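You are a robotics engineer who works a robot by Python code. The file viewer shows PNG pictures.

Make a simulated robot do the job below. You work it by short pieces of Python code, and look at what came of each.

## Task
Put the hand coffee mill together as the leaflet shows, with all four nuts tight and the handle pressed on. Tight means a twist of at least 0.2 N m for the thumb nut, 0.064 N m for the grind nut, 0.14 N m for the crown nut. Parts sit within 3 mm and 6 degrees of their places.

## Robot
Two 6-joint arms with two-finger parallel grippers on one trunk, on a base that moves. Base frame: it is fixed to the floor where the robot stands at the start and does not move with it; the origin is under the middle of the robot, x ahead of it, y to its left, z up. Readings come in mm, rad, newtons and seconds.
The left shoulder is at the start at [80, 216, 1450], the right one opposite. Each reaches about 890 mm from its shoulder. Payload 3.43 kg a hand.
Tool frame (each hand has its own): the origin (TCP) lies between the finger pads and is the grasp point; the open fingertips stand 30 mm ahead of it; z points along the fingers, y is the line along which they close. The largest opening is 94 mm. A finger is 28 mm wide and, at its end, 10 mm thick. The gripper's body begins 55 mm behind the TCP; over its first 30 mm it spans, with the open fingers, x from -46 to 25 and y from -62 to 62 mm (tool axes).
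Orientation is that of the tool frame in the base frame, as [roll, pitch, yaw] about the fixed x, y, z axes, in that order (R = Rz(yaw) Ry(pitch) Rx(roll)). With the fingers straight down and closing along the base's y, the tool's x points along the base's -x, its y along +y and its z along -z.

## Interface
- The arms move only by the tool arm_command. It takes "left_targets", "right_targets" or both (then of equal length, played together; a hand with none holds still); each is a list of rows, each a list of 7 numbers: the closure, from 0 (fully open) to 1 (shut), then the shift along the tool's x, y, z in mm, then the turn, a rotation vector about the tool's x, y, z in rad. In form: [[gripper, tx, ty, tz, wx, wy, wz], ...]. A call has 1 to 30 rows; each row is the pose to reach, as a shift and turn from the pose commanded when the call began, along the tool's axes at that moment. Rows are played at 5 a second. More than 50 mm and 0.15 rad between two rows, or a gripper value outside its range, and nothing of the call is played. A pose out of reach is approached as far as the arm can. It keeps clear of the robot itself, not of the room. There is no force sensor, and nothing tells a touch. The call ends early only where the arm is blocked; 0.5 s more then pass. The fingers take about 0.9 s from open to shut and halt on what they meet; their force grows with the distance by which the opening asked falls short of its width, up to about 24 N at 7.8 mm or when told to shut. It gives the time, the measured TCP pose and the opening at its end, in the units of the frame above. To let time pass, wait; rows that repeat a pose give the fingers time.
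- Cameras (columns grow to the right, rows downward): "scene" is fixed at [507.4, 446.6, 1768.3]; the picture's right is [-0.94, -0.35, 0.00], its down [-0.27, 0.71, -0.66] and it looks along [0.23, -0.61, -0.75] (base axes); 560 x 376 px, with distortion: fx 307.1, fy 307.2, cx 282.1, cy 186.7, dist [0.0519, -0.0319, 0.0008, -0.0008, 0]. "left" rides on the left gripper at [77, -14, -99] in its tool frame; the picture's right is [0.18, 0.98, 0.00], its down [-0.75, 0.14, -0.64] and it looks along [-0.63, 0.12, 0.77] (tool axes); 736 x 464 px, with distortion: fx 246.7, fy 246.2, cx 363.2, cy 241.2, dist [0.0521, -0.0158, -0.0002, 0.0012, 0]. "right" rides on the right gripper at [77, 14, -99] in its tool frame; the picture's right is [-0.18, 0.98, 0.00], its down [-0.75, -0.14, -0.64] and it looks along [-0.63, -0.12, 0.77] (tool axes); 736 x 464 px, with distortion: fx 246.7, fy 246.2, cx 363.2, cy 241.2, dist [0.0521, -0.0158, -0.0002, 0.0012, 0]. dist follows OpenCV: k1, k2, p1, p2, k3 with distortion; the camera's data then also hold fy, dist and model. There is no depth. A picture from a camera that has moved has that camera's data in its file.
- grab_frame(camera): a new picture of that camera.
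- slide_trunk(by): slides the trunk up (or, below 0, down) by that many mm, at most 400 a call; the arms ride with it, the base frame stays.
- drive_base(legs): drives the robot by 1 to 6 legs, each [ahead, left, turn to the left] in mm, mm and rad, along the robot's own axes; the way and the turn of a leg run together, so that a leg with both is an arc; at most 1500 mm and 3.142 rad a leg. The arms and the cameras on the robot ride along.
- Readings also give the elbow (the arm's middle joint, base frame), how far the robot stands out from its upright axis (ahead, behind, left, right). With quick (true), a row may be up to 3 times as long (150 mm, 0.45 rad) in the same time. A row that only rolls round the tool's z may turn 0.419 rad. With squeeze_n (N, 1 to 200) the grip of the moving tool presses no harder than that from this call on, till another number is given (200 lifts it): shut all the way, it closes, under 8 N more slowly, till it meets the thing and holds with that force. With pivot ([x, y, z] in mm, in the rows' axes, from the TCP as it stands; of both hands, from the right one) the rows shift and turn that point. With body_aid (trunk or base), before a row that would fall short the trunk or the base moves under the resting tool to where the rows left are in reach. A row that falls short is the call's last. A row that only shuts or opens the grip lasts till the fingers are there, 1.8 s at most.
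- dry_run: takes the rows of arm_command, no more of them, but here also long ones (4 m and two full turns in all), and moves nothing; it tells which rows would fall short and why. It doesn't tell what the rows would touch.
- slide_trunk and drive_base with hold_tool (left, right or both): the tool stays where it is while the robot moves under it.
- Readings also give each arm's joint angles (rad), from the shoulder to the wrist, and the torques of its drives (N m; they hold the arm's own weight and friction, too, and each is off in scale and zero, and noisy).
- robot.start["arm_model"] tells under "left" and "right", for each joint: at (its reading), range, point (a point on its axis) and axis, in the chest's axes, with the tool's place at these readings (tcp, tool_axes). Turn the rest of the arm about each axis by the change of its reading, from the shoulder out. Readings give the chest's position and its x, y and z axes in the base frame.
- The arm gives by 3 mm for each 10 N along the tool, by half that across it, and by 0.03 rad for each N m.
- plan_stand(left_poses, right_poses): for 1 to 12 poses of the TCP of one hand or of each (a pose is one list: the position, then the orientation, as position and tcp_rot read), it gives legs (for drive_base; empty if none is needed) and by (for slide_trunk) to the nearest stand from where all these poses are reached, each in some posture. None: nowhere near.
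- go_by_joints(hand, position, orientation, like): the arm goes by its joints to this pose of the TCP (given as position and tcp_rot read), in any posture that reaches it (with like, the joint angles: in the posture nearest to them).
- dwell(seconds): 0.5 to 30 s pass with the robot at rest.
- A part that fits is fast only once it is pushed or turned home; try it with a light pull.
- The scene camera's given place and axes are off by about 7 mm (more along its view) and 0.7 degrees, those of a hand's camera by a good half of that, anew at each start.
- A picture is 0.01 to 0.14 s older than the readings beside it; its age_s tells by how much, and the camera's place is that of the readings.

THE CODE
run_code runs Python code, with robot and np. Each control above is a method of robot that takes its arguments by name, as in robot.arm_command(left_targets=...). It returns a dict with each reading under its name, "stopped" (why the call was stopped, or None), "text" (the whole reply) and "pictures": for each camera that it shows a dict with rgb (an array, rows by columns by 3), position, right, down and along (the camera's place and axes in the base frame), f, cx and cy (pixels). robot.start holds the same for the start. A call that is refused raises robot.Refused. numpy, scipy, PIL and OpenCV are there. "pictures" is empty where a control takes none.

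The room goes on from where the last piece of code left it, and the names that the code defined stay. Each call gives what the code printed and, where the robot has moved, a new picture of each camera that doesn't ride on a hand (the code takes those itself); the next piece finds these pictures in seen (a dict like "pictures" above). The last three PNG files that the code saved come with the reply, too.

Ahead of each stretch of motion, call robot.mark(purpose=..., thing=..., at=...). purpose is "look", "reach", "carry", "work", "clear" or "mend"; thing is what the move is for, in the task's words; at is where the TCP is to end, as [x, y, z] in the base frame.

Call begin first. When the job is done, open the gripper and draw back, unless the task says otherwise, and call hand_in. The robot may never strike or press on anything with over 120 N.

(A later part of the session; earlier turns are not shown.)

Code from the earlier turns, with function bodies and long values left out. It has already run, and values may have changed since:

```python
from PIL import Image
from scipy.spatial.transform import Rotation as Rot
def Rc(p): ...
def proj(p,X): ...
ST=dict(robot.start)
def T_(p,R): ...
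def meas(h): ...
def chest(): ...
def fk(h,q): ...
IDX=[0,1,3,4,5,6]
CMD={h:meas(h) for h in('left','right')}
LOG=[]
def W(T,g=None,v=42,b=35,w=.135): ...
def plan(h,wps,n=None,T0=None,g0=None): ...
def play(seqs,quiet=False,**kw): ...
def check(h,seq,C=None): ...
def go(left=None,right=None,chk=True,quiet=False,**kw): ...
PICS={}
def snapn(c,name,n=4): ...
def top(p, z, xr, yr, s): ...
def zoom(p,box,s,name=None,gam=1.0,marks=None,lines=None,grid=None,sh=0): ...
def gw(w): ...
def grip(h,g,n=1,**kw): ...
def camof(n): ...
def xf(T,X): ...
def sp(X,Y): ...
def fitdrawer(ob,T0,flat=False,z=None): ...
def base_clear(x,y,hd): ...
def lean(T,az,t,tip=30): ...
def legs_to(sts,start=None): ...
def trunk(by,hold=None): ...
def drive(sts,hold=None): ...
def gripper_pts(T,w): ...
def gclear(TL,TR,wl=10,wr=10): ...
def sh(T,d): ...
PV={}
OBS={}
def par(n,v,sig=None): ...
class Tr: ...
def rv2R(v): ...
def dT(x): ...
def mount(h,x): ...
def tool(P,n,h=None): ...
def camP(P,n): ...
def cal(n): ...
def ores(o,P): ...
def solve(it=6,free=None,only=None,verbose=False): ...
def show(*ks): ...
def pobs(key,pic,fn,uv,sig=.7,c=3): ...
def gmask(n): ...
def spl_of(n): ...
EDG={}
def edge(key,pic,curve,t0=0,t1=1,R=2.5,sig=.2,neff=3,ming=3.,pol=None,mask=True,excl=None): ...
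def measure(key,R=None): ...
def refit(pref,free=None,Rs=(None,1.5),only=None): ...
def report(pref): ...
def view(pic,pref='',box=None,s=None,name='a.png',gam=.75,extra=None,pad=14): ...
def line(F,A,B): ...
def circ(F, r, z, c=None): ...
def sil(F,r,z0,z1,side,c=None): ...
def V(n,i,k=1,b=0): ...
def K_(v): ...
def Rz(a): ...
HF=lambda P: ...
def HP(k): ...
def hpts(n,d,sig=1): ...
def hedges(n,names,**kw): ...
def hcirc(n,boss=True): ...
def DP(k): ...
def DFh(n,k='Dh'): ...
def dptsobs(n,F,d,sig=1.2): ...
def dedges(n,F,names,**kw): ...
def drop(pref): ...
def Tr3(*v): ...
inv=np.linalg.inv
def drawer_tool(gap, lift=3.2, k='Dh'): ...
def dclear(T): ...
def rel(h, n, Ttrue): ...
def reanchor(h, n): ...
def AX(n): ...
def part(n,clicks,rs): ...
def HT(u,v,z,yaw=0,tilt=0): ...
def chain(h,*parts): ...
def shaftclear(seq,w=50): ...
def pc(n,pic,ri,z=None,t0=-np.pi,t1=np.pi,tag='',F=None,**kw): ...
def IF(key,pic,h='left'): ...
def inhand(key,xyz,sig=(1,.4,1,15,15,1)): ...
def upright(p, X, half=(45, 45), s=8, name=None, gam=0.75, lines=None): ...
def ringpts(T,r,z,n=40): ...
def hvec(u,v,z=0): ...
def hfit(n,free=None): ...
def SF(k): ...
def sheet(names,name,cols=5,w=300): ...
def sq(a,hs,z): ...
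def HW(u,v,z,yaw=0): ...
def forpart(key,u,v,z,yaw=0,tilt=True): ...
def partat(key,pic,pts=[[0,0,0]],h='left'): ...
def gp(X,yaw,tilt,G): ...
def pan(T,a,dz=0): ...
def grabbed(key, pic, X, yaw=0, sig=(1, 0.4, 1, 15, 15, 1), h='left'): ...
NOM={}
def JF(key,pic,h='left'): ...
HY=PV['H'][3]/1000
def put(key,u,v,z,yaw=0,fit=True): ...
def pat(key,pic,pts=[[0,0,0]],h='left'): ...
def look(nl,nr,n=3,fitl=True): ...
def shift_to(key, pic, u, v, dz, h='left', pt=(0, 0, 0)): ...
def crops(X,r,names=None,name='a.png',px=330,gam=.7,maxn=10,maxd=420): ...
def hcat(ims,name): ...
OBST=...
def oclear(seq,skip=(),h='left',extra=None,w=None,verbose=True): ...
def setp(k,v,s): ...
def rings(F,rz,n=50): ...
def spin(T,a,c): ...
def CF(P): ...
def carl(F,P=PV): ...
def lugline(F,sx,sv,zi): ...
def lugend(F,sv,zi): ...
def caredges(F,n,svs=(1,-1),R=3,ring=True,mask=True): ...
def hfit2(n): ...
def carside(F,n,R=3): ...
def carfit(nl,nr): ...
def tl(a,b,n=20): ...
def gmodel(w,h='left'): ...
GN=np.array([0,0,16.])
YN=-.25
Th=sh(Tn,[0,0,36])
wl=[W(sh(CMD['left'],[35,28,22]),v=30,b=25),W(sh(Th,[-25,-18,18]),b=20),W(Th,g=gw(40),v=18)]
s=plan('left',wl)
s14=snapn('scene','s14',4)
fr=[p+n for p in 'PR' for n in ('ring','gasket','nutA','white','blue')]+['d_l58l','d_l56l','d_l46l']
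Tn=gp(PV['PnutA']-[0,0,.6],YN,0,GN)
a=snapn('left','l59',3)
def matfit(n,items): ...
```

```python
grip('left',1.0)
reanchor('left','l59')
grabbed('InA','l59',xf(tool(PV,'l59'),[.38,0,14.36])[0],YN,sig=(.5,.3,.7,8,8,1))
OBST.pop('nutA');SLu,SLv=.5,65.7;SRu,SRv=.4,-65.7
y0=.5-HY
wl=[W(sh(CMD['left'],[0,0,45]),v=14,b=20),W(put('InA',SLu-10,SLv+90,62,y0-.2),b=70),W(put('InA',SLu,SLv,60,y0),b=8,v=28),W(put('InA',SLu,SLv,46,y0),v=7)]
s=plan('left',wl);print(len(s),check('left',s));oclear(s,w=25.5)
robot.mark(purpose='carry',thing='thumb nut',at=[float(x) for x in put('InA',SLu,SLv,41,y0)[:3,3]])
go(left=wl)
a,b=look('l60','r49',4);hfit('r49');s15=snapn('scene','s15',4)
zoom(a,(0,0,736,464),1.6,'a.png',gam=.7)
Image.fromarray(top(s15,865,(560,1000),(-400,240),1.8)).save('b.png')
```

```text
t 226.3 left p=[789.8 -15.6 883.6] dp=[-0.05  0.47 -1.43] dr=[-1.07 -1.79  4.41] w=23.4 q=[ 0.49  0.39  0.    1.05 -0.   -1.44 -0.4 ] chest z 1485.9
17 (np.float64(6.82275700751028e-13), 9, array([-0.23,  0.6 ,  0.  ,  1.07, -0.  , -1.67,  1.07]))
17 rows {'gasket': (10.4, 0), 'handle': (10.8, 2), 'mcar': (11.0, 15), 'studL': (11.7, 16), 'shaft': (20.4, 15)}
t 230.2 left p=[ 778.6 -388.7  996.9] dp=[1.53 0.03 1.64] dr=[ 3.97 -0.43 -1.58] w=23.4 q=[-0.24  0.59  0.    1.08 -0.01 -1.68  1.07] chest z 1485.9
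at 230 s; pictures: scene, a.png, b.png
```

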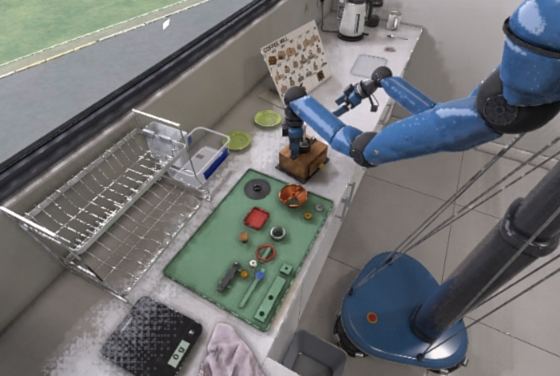

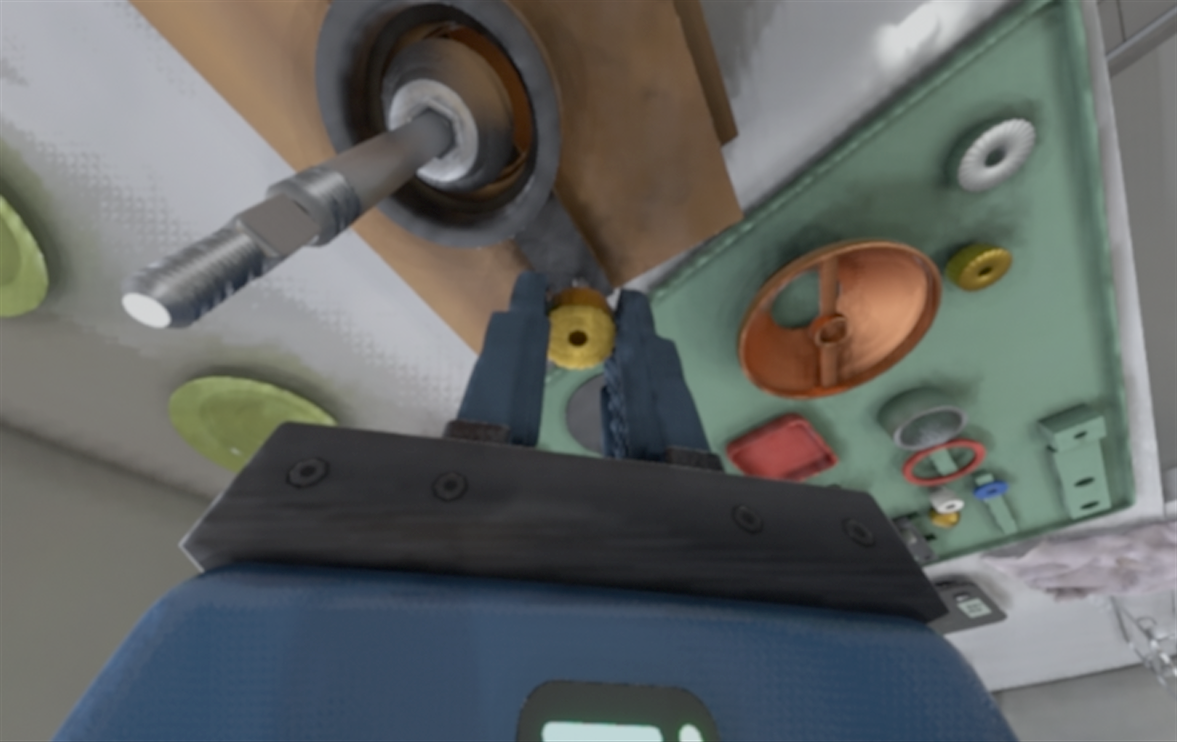

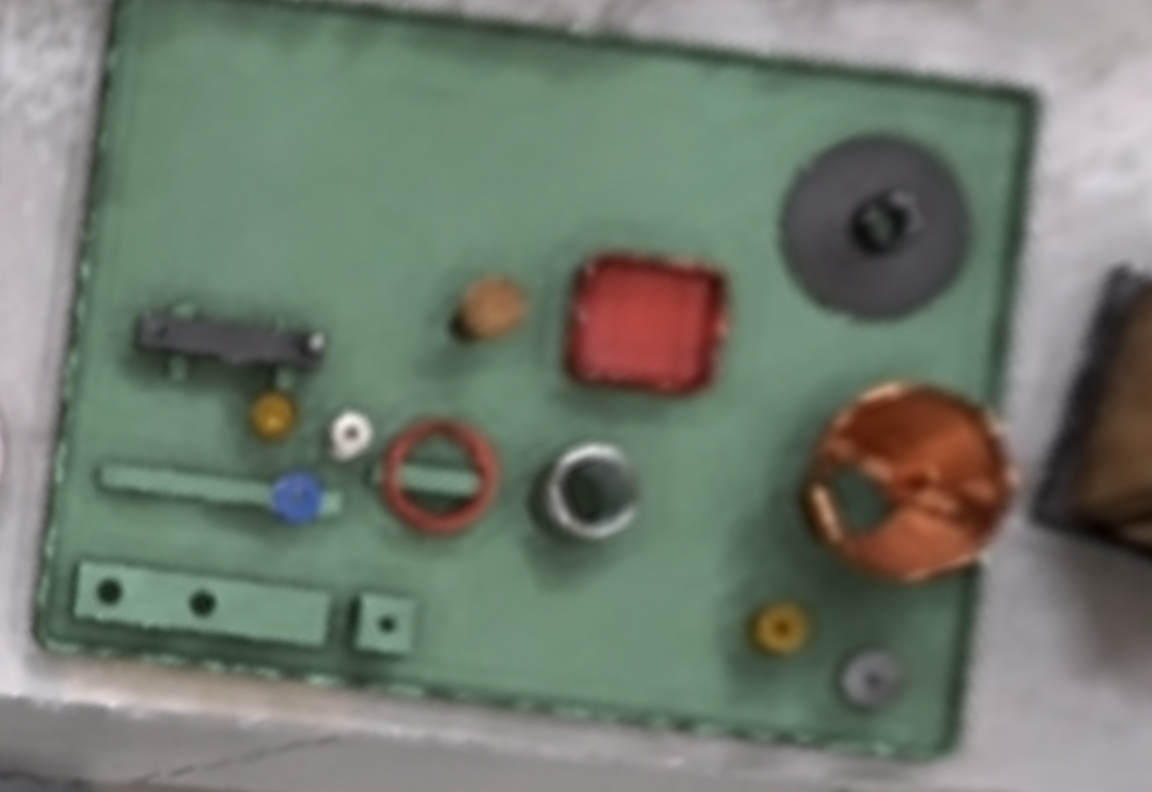

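```python
def hfitL(n,segs,R=4):
    for i,(a,b,t0,t1) in enumerate(segs): edge(f'He_{n}_{i}',n,line(HF,HP(a),HP(b)),t0,t1,R=R)
    refit('He_'+n+'_',free=['d_'+n+'l']);report('He_'+n)
hfitL('l60',[('FL','FR',.03,.5),('FL','BL',.03,.38),('BL','BR',.05,.3),('BL','BR',.55,.9)])
setp('Scar',[.7,.1,35.5],[.5,.5,.5])
FC=SF('Scar')
edge('Cm_l60_o','l60',circ(FC,V('Cs',0),K_(0)),-np.pi,np.pi,R=3,neff=5)
for n in ('r48','r49'):
    edge(f'Cm_{n}_t',n,circ(FC,V('Cs',0),K_(0)),-1.3,1.3,R=3,mask=False)
edge('Cm_r48_s1','r48',sil(FC,V('Cs',0),K_(-2),K_(-10),1),R=3,mask=False);edge('Cm_r48_s2','r48',sil(FC,V('Cs',0),K_(-2),K_(-20),-1),R=3,mask=False)
F=JF('InA','l60');pc('nutA','l60',0,F=F,R=3,mask=False,t0=1.5,t1=4.8);pc('nutA','l60',1,F=F,R=2.5,mask=False)
setp('Hnut',[-17.5],[1]);edge('C_nutA_l60_b','l60',circ(F,V('RnutA',0),V('Hnut',0)),-1.,1.,R=3,mask=False)
refit(('Cm_','C_nutA_l60'),free=['InA','Hnut','Scar','d_l60l']);show('InA','Hnut','Scar','d_l60l');report('Cm_');report('C_nutA_l60');report('He_l60')
pat('InA','l60',[[0,0,0],[0,0,-17.5]]);print((NOM['InA']@dT(PV['InA']))[:3,3],xf(inv(HF(PV)),tool(PV,'l60')[:3,3]))
C=camP(PV,'l60');t=np.linspace(0,6.2,20)
view('l60','C_nutA',name='a.png',pad=22,extra=[circ(SF('SL'),K_(2.9),K_(-16.5))(PV,C,t),circ(SF('SL'),K_(3.7),K_(-16.5))(PV,C,t)]);view('l60','',name='b.png',extra=[circ(SF('Stop'),K_(1.7),K_(0))(PV,C,t)])
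zoom(PICS['l60'],(60,80,260,220),7,'c.png',gam=.8,sh=.5)
```

```text
He_l60_0:42 +0.09/0.28 | He_l60_1:47 +0.02/0.45 | He_l60_2:27 -0.04/0.06 | He_l60_3:45 -0.00/0.29
InA [ 0.15 -0.19  0.02 -2.05 -2.72  0.  ] +- [0.29 0.08 0.42 7.46 7.08 1.  ]
Hnut [-16.68] +- [0.45]
Scar [ 0.67  0.48 36.26] +- [0.07 0.13 0.07]
d_l60l [ 1.15 -0.31 -0.58  0.    0.01 -0.64] +- [0.13 0.11 0.12 1.04 1.28 1.04]
Cm_l60_o:31 -0.05/0.28 | Cm_r48_t:50 -0.10/0.18 | Cm_r49_t:50 +0.10/0.26 | Cm_r48_s1:6 +0.15/0.06 | Cm_r48_s2:17 -0.08/0.39
C_nutA_l60_0:36 +0.04/0.56 | C_nutA_l60_1:22 -0.10/0.06 | C_nutA_l60_b:10 -0.09/0.94
He_l60_0:42 +0.08/0.28 | He_l60_1:47 -0.05/0.45 | He_l60_2:27 -0.01/0.06 | He_l60_3:45 -0.01/0.29
InA l60 [[0.91, 65.59, 47.81], [0.94, 65.66, 30.31]] tilt [-2. -4.] yaw 0.826
[ 0.23 -0.19 14.34] [[ 0.94 65.82 62.16]]
at 230 s; pictures: a.png, b.png, c.png
```

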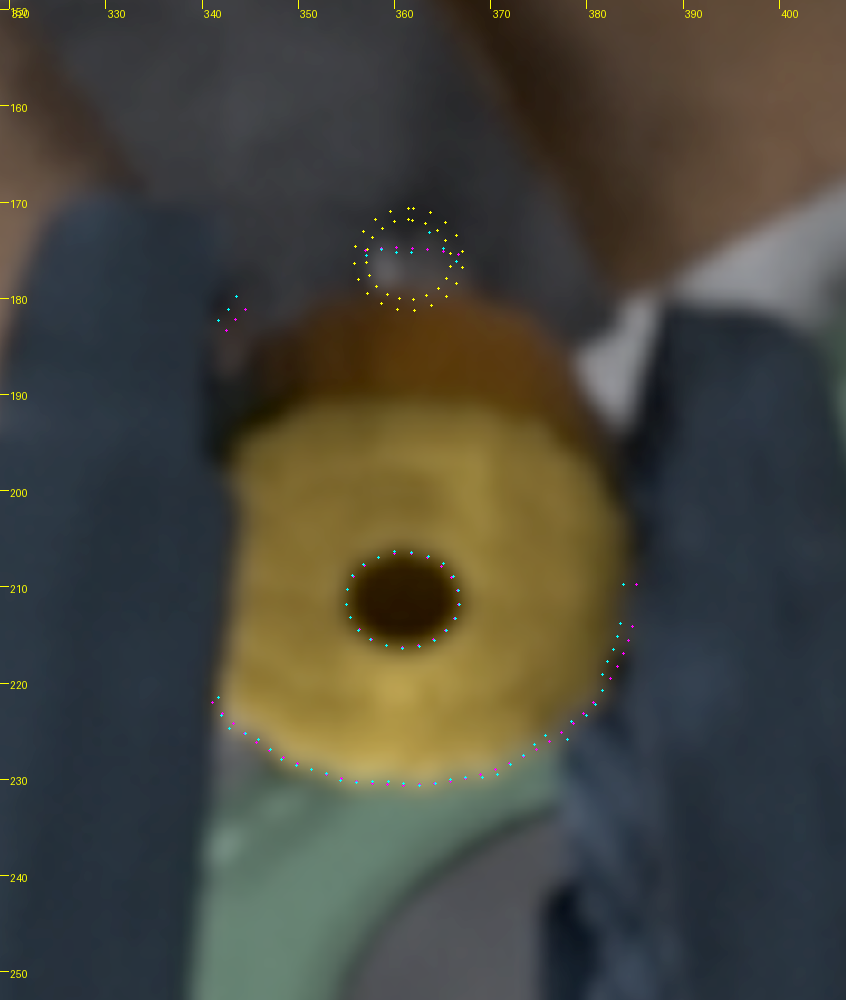

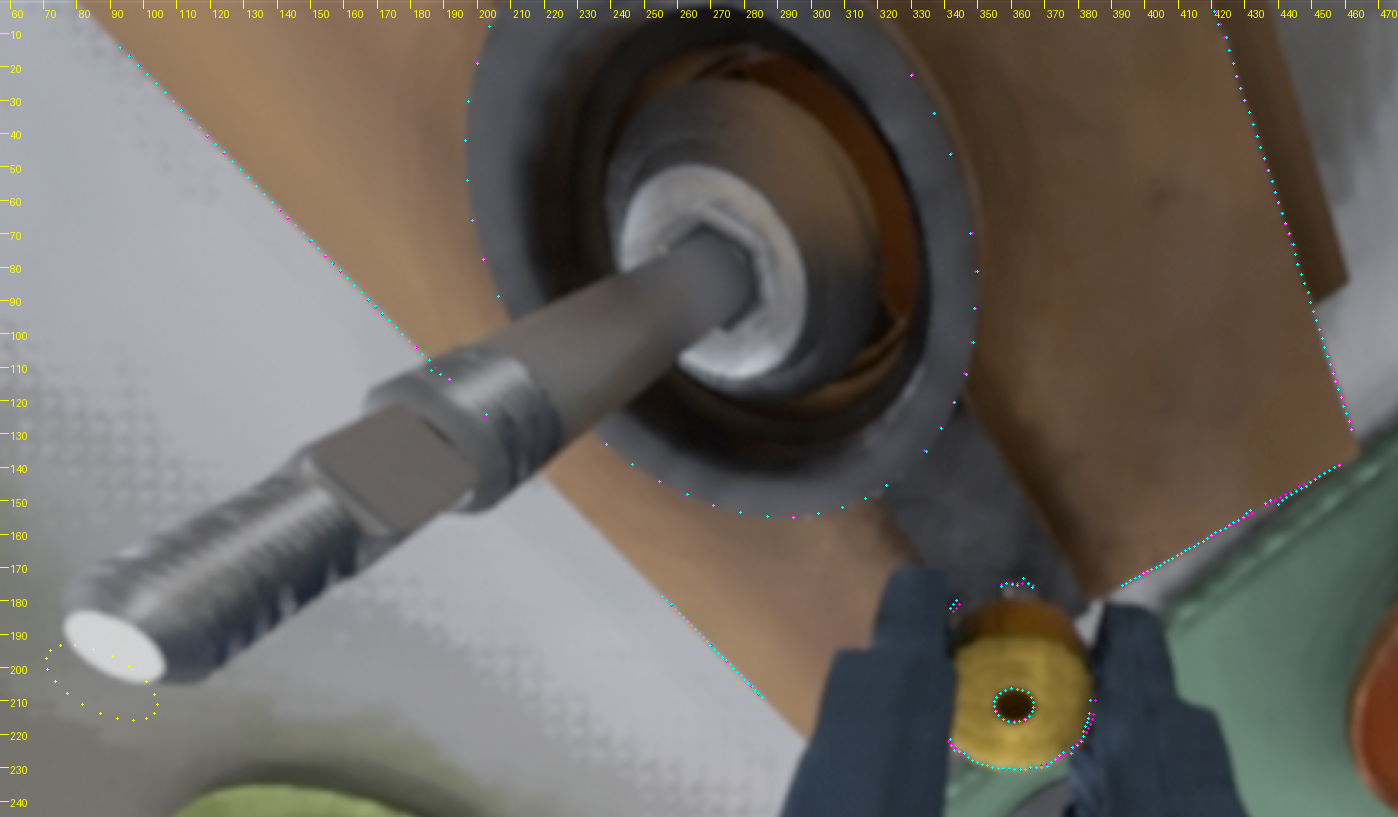

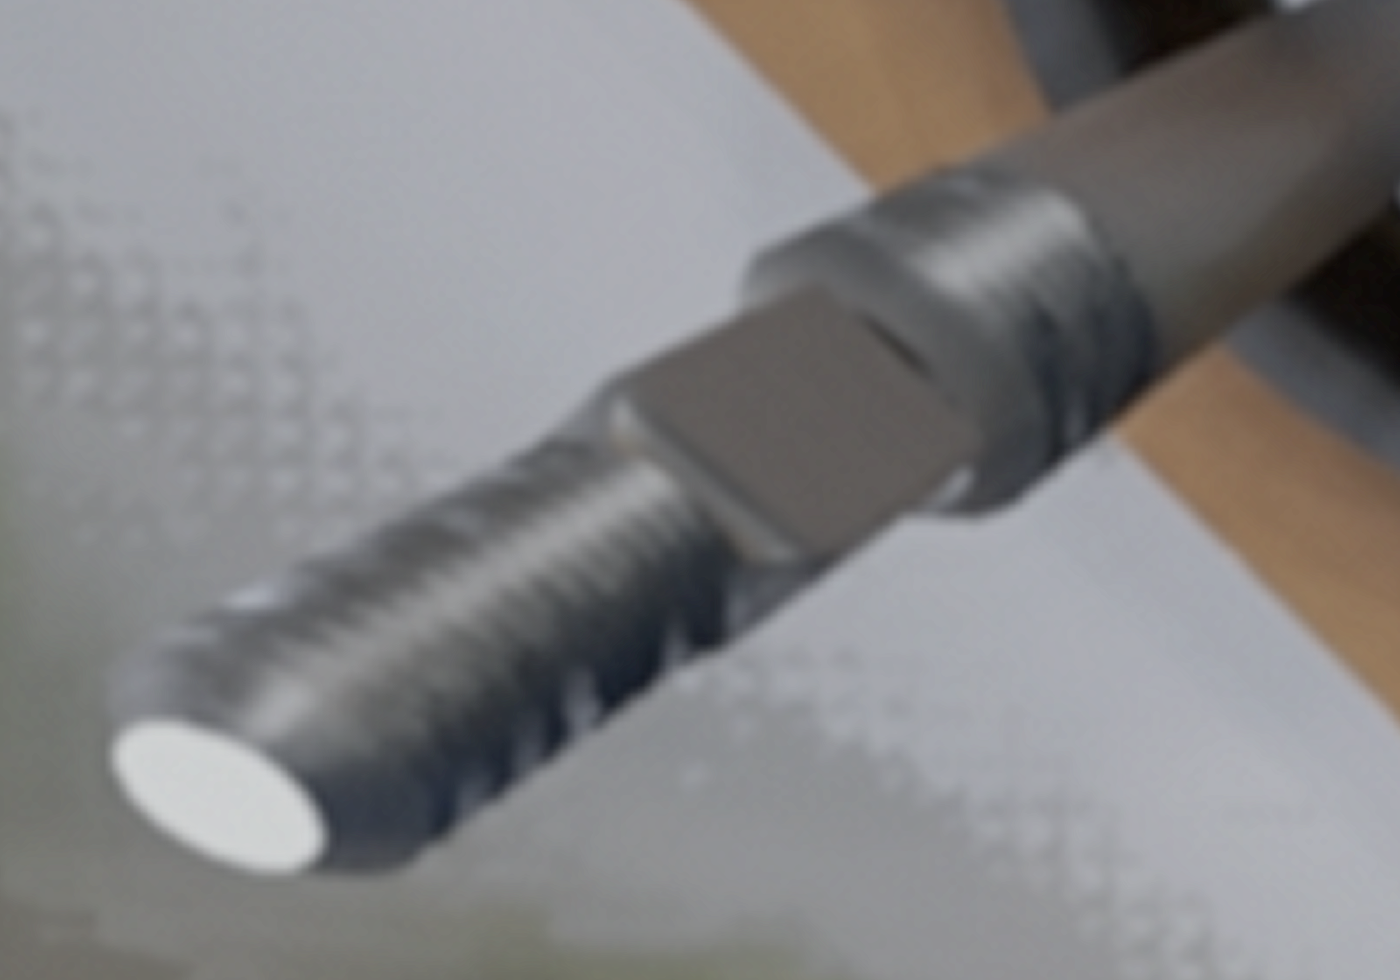

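```python
reanchor('left','l60')
def tq(h='left'): return np.array(ST[h+'_joint torques'])
print(tq())
T1=shift_to('InA','l60',.6,65.65,-9.5,pt=(0,0,-17.5))
robot.mark(purpose='work',thing='thumb nut',at=[float(x) for x in T1[:3,3]])
go(left=[W(T1,v=2.5)]);print(tq())
a,b=look('l61','r50',3)
SEG60=[('FL','FR',.03,.5),('FL','BL',.03,.38),('BL','BR',.05,.3),('BL','BR',.55,.9)]
hfitL('l61',SEG60);edge('Cm_l61_o','l61',circ(FC,V('Cs',0),K_(0)),-np.pi,np.pi,R=3,neff=5);refit('Cm_l61',free=['d_l61l']);pat('InA','l61',[[0,0,0]])
F=JF('InA','l61')
zoom(a,(320,150,410,250),8,'a.png',gam=.7,lines=[proj(cal('l61'),l) for l in rings(F,((12.9,0),(3.1,0)),30)])
print(ST["left joints allow a turn about the tool's z of"])
```

```text
[ 1.89 16.57 -0.07  8.95  0.18  0.03 -0.13]
t 231.6 left p=[ 776.4 -388.   986. ] dp=[-0.46  0.83 -1.55] dr=[ 3.59  1.5  -0.34] w=23.4 q=[-0.24  0.6   0.    1.04 -0.01 -1.65  1.07] chest z 1485.8
[ 1.11 17.75 -0.03  8.52  0.38  0.23 -0.18]
He_l61_0:40 +0.09/0.28 | He_l61_1:39 +0.01/0.57 | He_l61_2:27 -0.03/0.06 | He_l61_3:45 -0.02/0.27
InA l61 [[0.64, 65.62, 38.02]] tilt [-1. -5.] yaw 0.827
[4.014, -1.92]
at 232 s; pictures: scene, a.png
```

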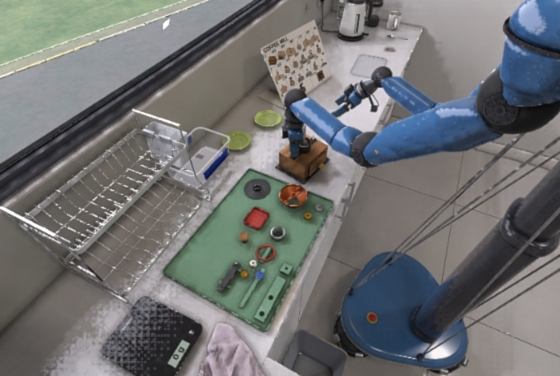

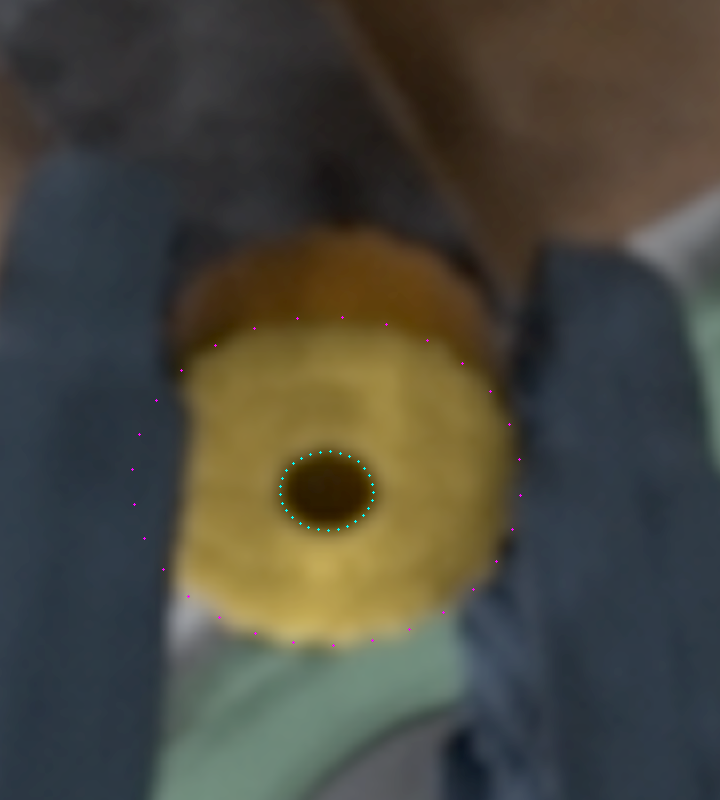

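```python
reanchor('left','l61');z0=CMD['left'][2,3]
for k in range(3):
    go(left=[W(sh(CMD['left'],[0,0,-4]),v=2.5)],quiet=True)
    lag=meas('left')[2,3]-CMD['left'][2,3];print(round(38.02+CMD['left'][2,3]-z0,1),'lag',round(lag,2),tq())
    if lag>1.6 or tq()[1]<13.5: break
a,b=look('l62','r51',3)
def lfit(n,segs=SEG60):
    hfitL(n,segs);edge(f'Cm_{n}_o',n,circ(FC,V('Cs',0),K_(0)),-np.pi,np.pi,R=3,neff=5);refit('Cm_'+n,free=['d_'+n+'l'])
lfit('l62');pat('InA','l62',[[0,0,0]]);F=JF('InA','l62')
zoom(a,(320,150,410,250),8,'a.png',gam=.7,lines=[proj(cal('l62'),l) for l in rings(F,((12.9,0),(3.1,0)),30)])
```

```text
34.0 lag -0.25 [ 1.63 16.76  0.16  8.2   0.61  0.46 -0.14]
30.0 lag -0.05 [ 0.84 16.92 -0.17  8.93  0.51  0.14 -0.04]
26.0 lag 3.15 [-0.08 14.72 -0.43  5.97  0.95  0.74 -0.08]
He_l62_0:41 +0.04/0.30 | He_l62_1:38 +0.08/0.63 | He_l62_2:27 -0.07/0.06 | He_l62_3:40 +0.02/0.09
InA l62 [[0.37, 66.26, 29.26]] tilt [-4. -4.] yaw 0.827
at 234 s; pictures: scene, a.png
```

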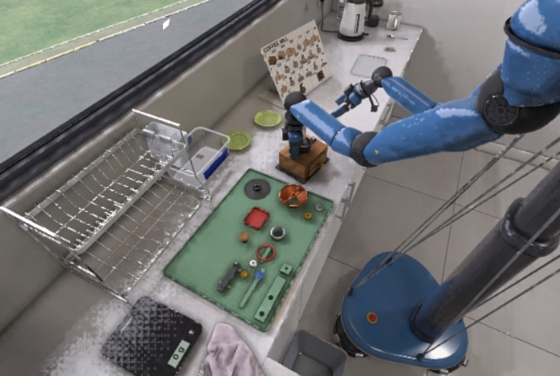

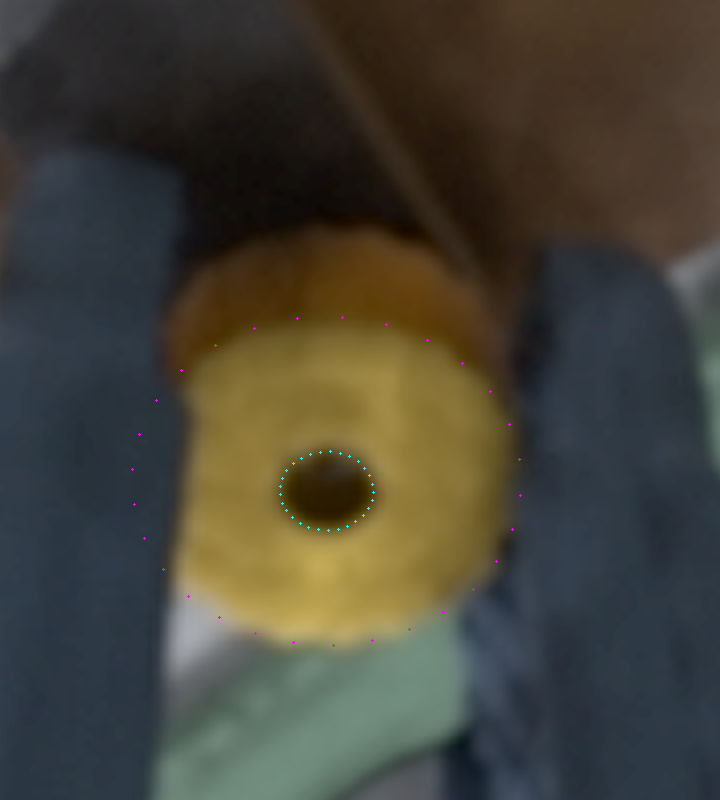

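```python
def rollseq(T,a,g,step=.41,ease=True):
    n=int(np.ceil(abs(a)/step))
    if ease and n>=3:
        n=int(np.ceil(abs(a)/step+1));w=np.ones(n);w[0]=w[-1]=.5
    else: w=np.ones(n)
    return [(T@Rz4(x),g) for x in np.cumsum(w)/w.sum()*a]
def Rz4(a): return T_([0,0,0],Rz(a)[:3,:3])
play({'left':rollseq(CMD['left'],3.9,1.0)});print(tq())
a,b=look('l63','r52',3);hfit('r52');show('d_r52r')
zoom(a,(0,0,736,464),1.6,'a.png',gam=.7)
upright(cal('r52'),xf(HF(PV),[1,0,62])[0],(45,75),8,'b.png')
```

```text
t 236.6 left p=[ 774.6 -388.   977.7] dp=[-2.36  0.83  2.45] dr=[-3.42  3.13  2.65] w=23.4 q=[-0.23  0.6   0.    1.01  0.   -1.61 -2.83] chest z 1485.8
[ 3.02 18.56 -0.26  8.56 -0.26  1.76 -0.12]
d_r52r [-0.3   0.43 -0.09 -0.33 -0.15  0.48] +- [0.31 0.29 0.43 1.27 1.11 1.22]
at 237 s; pictures: scene, a.png, b.png
```

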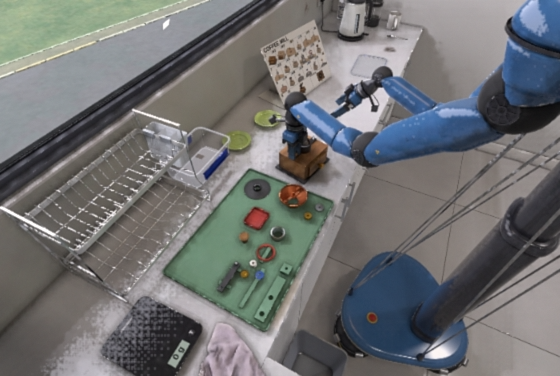

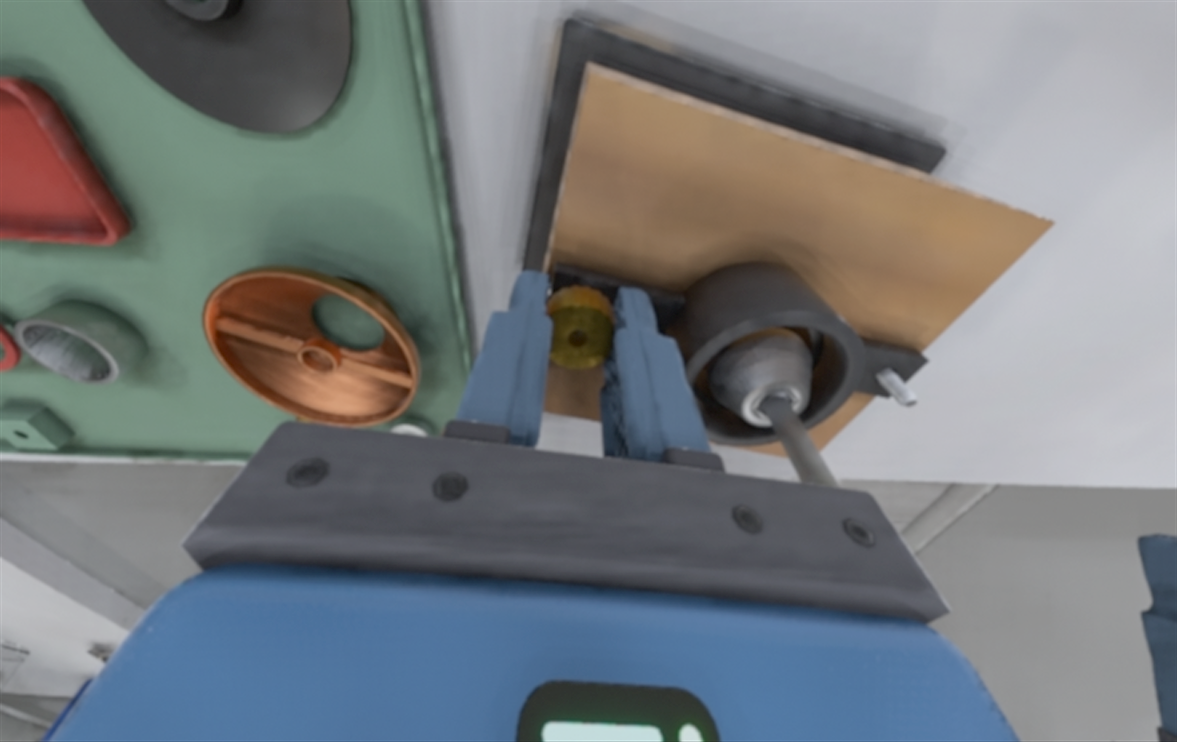

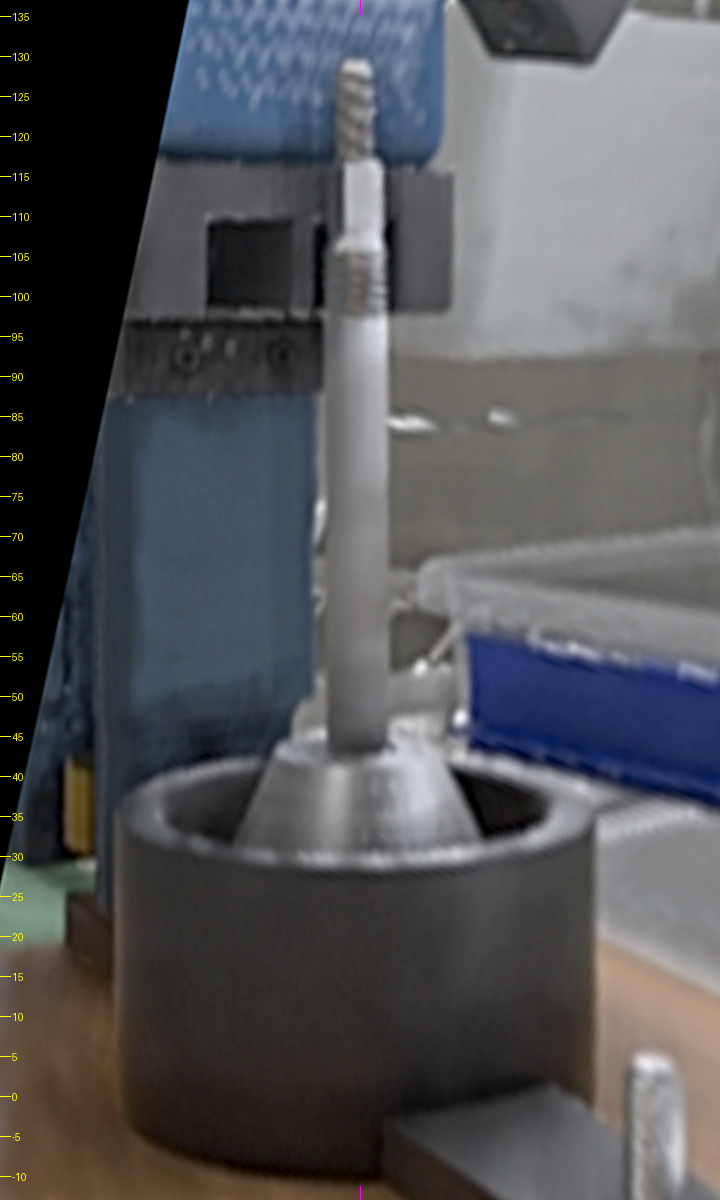

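```python
SEG63=[('BL','BR',.03,.97),('BL','FL',.03,.38),('BR','FR',.03,.38)]
hfitL('l63',SEG63);edge('Cm_l63_o','l63',circ(FC,V('Cs',0),K_(0)),1.8,4.5,R=3,neff=5);refit('Cm_l63',free=['d_l63l']);report('Cm_l63');show('d_l63l')
par('Nl',[.5,65.6,29],[.3,.3,3])
def nutfit(n,key,h='left'):
    F=SF(key);edge(f'N_{n}_h',n,circ(F,V('RnutA',1),K_(0)),-np.pi,np.pi,R=3,mask=False);edge(f'N_{n}_o',n,circ(F,V('RnutA',0),K_(0)),2.0,4.3,R=3,mask=False)
pat('InA','l63',[[0,0,0]]);F=JF('InA','l63')
zoom(a,(320,150,410,250),8,'a.png',gam=.6,lines=[proj(cal('l63'),l) for l in rings(F,((12.9,0),(3.1,0)),30)])
upright(cal('r52'),xf(HF(PV),[.5,65.6,20])[0],(20,20),16,'b.png')
```

```text
He_l63_0:37 +0.01/0.38 | He_l63_1:38 -0.12/0.38 | He_l63_2:50 -0.00/0.08
Cm_l63_o:23 -0.23/0.75
d_l63l [-1.16  1.   -0.2  -0.75  0.06  0.53] +- [0.09 0.1  0.17 1.16 1.41 1.06]
InA l63 [[-2.47, 65.68, 28.34]] tilt [ 7. -3.] yaw -3.071
at 237 s; pictures: a.png, b.png
```

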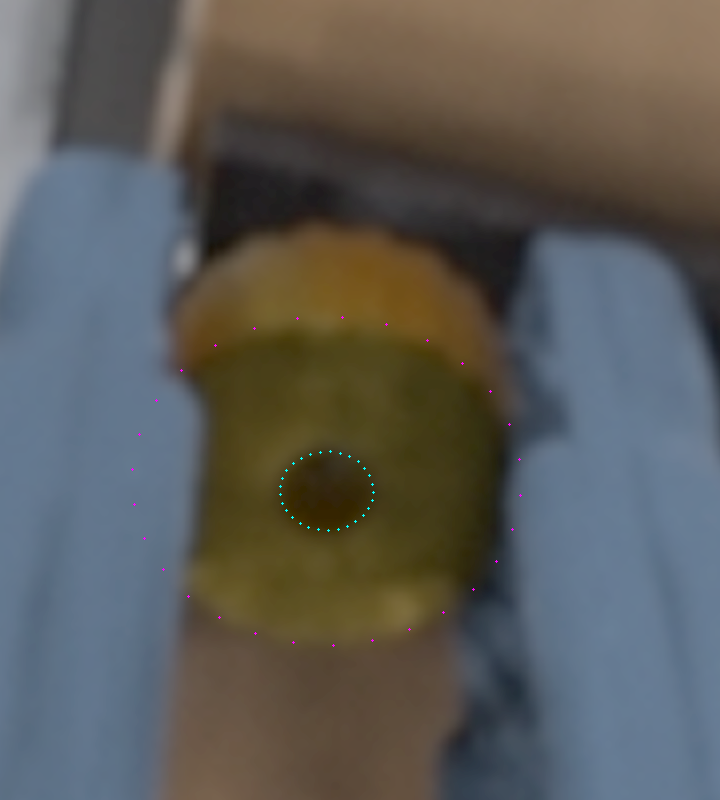

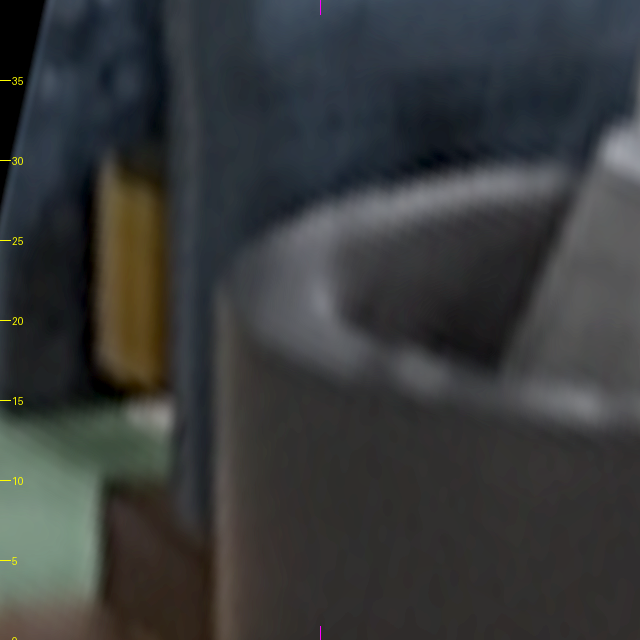

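```python
def jac(h,q=None,pt=(0,0,0)):
    q=np.array(ST[h+'_joint angles'] if q is None else q,float);C=chest();T0=C@fk(h,q)@Tr3(*pt);J=np.zeros((6,7))
    for i in IDX:
        d=q.copy();d[i]+=1e-4;T=C@fk(h,d)@Tr3(*pt)
        J[:3,i]=(T[:3,3]-T0[:3,3])/1e-4/1000;J[3:,i]=Rot.from_matrix(T[:3,:3]@T0[:3,:3].T).as_rotvec()/1e-4
    return J
J=jac('left',pt=(0,0,22));print(J.T.round(3))
t0=np.array([1.55,17,-.05,8.7,.3,.15,-.13])
for l in LOG[-7:]:
    t=np.array(l['st']['left_joint torques']);sg=np.array([.8,1,1,.8,.15,.15,.05])[IDX]
    A=-J.T[IDX][:,:3];f=np.linalg.lstsq(A/sg[:,None],(t-t0)[IDX]/sg,rcond=None)[0]
    print(l['st']['time'],t,'force on hand (u,v,z)',(HF(PV)[:3,:3].T@f).round(1),xf(inv(HF(PV)),l['st']['left_position']).round(1))
for i in range(3): r=robot.grab_frame(camera='left');print(r.get('left_joint torques'),r.get('left_position'))
```

```text
[[ 0.3   0.47  0.   -0.    0.    1.  ]
 [ 0.45 -0.29  0.55 -0.54 -0.84 -0.  ]
 [ 0.    0.    0.    0.    0.    0.  ]
 [ 0.21 -0.14  0.32 -0.54 -0.84 -0.  ]
 [-0.12 -0.19  0.   -0.84  0.54 -0.04]
 [ 0.19 -0.12 -0.   -0.54 -0.84  0.  ]
 [ 0.    0.   -0.    0.   -0.    1.  ]]
226.3 [ 1.37 13.62  0.28  8.39  0.25 -0.04 -0.09] force on hand (u,v,z) [ 0.8 -0.3  3.6] [[-106.9  423.5  -51.3]]
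230.2 [ 1.89 16.57 -0.07  8.95  0.18  0.03 -0.13] force on hand (u,v,z) [ 0.4 -0.7 -0.2] [[ 2.2 66.5 62. ]]
231.6 [ 1.11 17.75 -0.03  8.52  0.38  0.23 -0.18] force on hand (u,v,z) [-0.3  0.5 -0.4] [[-0.1 66.4 51.1]]
232.4 [ 1.63 16.76  0.16  8.2   0.61  0.46 -0.14] force on hand (u,v,z) [-1.1  1.4  2.1] [[ 0.4 66.4 48.1]]
233.2 [ 0.84 16.92 -0.17  8.93  0.51  0.14 -0.04] force on hand (u,v,z) [ 0.3  0.9 -0.2] [[ 0.1 66.8 44.3]]
233.8 [-0.08 14.72 -0.43  5.97  0.95  0.74 -0.08] force on hand (u,v,z) [-1.8  3.4  8. ] [[-0.1 66.9 43.5]]
236.6 [ 3.02 18.56 -0.26  8.56 -0.26  1.76 -0.12] force on hand (u,v,z) [-7.5 -0.7  4.7] [[-1.8 65.9 42.8]]
None None
None None
None None
at 237 s; pictures: none, as the robot has not moved
```

```python
C=camP(PV,'l63');t=np.linspace(0,6.2,20)
FCy=lambda P:HF(P)@T_(P['Scar'][:3]-[0,0,.5],np.eye(3))
L=[proj(cal('l63'),l) for l in carl(FCy)[:2]]+[proj(cal('l63'),np.vstack([circ(SF(k),K_(2.9),K_(z))(PV,C,t) for k in('SL','SR') for z in (0,-16)])),proj(cal('l63'),np.vstack([xf(HF(PV),[[.5+r*np.cos(x),65.6+r*np.sin(x),28.5] for x in t]) for r in (3.1,12.9)]))]
zoom(PICS['l63'],(320,140,600,300),5.5,'a.png',gam=.6,lines=L)
view('l63','He_',name='b.png')
```

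```text
at 237 s; pictures: a.png, b.png
```

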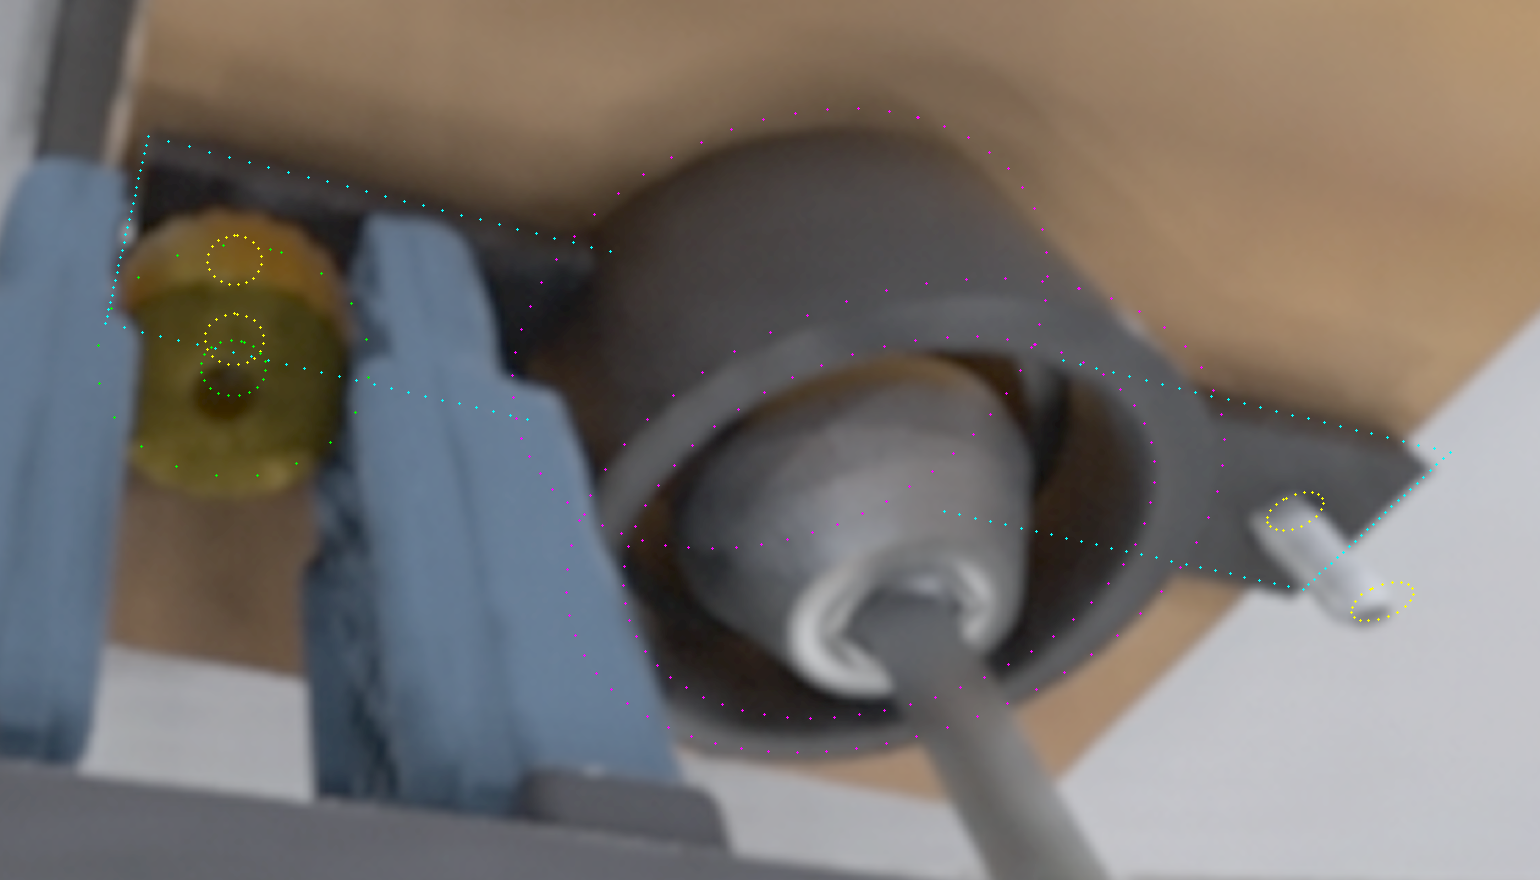

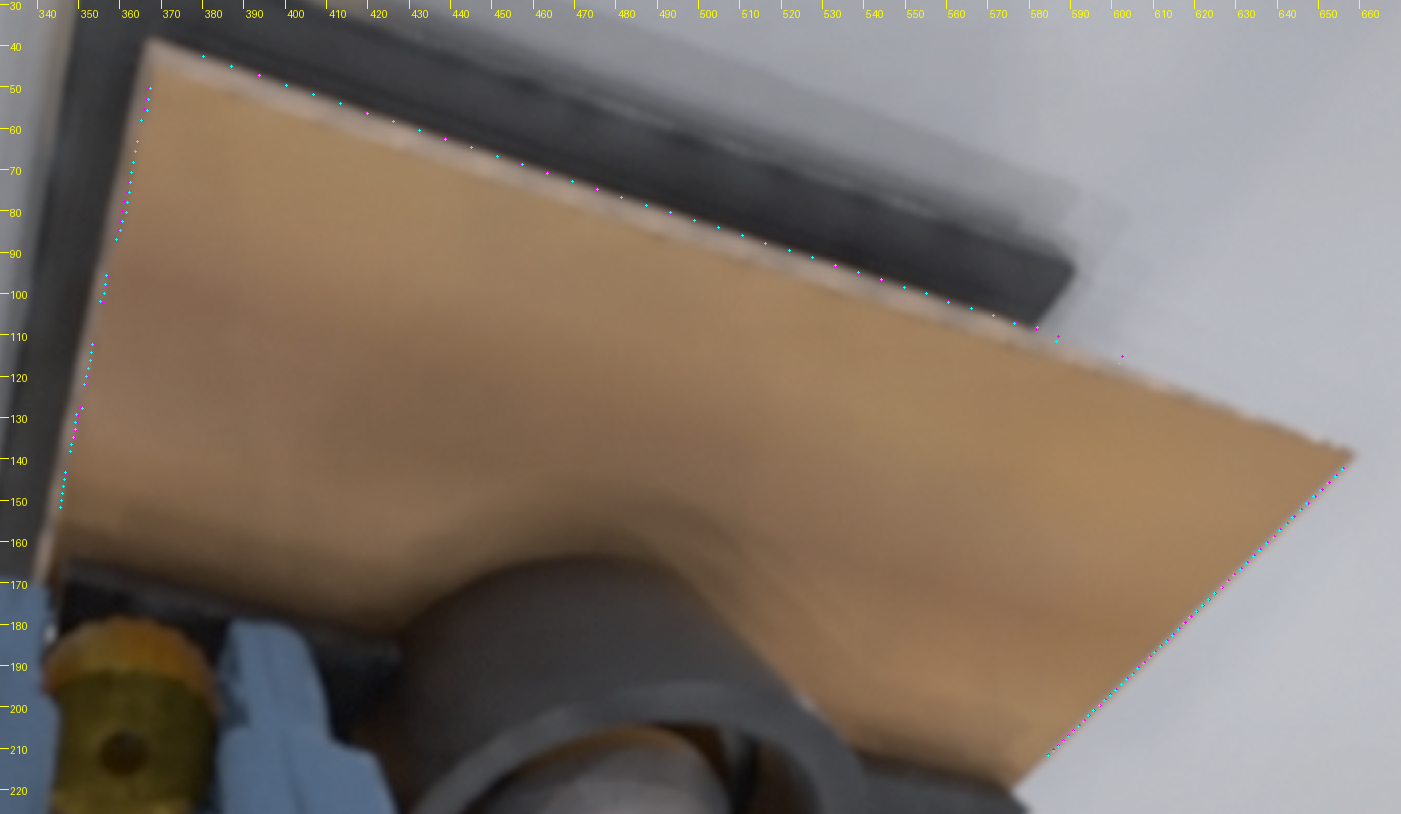

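```python
def rm(pref):
    for k in [k for k in list(EDG) if k.startswith(pref)]: EDG.pop(k);OBS.pop(k,None)
def fitback(n,init=None):
    rm('He_'+n+'_');rm('Cm_'+n+'_')
    if init is not None: PV['d_'+n+'l']=np.array(init,float)
    for R in (4,2):
        edge(f'Cm_{n}_o',n,circ(FC,V('Cs',0),K_(0)),1.9,4.4,R=R,neff=5);edge(f'Cm_{n}_i',n,circ(FC,V('Cs',1),K_(0)),-1.2,1.2,R=R,neff=5)
        edge(f'Cm_{n}_b',n,circ(FCy,V('Cs',0),V('Cs',2)),-.7,.7,R=R,neff=4)
        for sd in (1,-1): edge(f'Cm_{n}_s{sd}',n,sil(SF('SR'),V('Rstud',0),K_(-2),K_(-14),sd),R=R,neff=2)
        edge(f'He_{n}_r',n,line(HF,HP('BR'),HP('FR')),.03,.38,R=R);edge(f'He_{n}_r2',n,line(HF,HP('BR'),HP('FR')),.65,.85,R=R);edge(f'He_{n}_b',n,line(HF,HP('BR'),HP('BL')),.02,.16,R=R)
        refit(('Cm_'+n+'_','He_'+n+'_'),free=['d_'+n+'l'],Rs=(None,))
    report('Cm_'+n+'_');report('He_'+n+'_');show('d_'+n+'l')
fitback('l63',[1,0,0,0,0,0]);pat('InA','l63')
GO=gw(36)
grip('left',GO);a=snapn('left','l64',3);tool(PV,'l64');print(tq())
play({'left':rollseq(CMD['left'],-3.9,GO)});print(tq())
a,b=look('l65','r53',3);fitback('l64',[1,0,0,0,0,0]);lfit('l65')
for n in ('l64','l65'): 
    T=inv(HF(PV))@tool(PV,n);print(n,T[:3,3],T[:3,2]*1000,T[:3,0])
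hcat([view('l64','Cm_',name=None,s=4,pad=30),zoom(a,(300,140,420,260),6,None,gam=.7)],'a.png')
```

```text
Cm_l63_o:24 +0.04/0.13 | Cm_l63_i:34 -0.68/0.47 | Cm_l63_b:35 +0.30/0.19 | Cm_l63_s1:11 +0.47/0.42 | Cm_l63_s-1:9 -0.12/0.22
He_l63_r:50 +0.02/0.07 | He_l63_r2:21 +0.04/0.06 | He_l63_b:24 -0.12/0.57
d_l63l [ 0.36  1.05 -0.74  1.74  1.82 -0.78] +- [0.14 0.15 0.19 0.91 1.06 0.97]
InA l63 [[-0.92, 65.77, 28.87]] tilt [ 5. -6.] yaw -3.069
t 237.5 left p=[ 777.7 -388.9  975.9] dp=[ 0.74 -0.07  0.65] dr=[-3.42  3.13  2.65] w=36.5 q=[-0.23  0.6   0.    1.    0.   -1.61 -2.83] chest z 1485.4
[ 2.17 16.88 -0.3   8.72  0.17  0.15 -0.13]
t 240.2 left p=[ 777.2 -389.9  975.3] dp=[ 0.24 -1.07  0.05] dr=[-3.31  2.27  4.84] w=36.5 q=[-0.23  0.6   0.    0.99  0.   -1.6   1.07] chest z 1485.4
[ 1.78 16.85 -0.2   8.23  0.16  0.17 -0.17]
Cm_l64_o:17 +0.01/0.19 | Cm_l64_i:29 -0.64/0.36 | Cm_l64_b:35 +0.17/0.15 | Cm_l64_s1:11 +0.47/0.44 | Cm_l64_s-1:10 -0.21/0.27
He_l64_r:50 +0.04/0.06 | He_l64_r2:21 +0.01/0.06 | He_l64_b:23 +0.02/0.65
d_l64l [ 1.05 -0.04 -0.9   1.41  1.93 -2.02] +- [0.14 0.16 0.2  0.95 1.07 0.96]
He_l65_0:41 +0.06/0.40 | He_l65_1:33 +0.07/0.50 | He_l65_2:15 -0.04/0.06 | He_l65_3:41 -0.02/0.10
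l64 [ 2.71 67.14 41.3 ] [  -2.5     3.4  -999.99] [ 1.    0.07 -0.  ]
l65 [ 1.31 65.41 40.09] [  -4.01    0.26 -999.99] [-0.67 -0.74  0.  ]
at 240 s; pictures: scene, a.png
```

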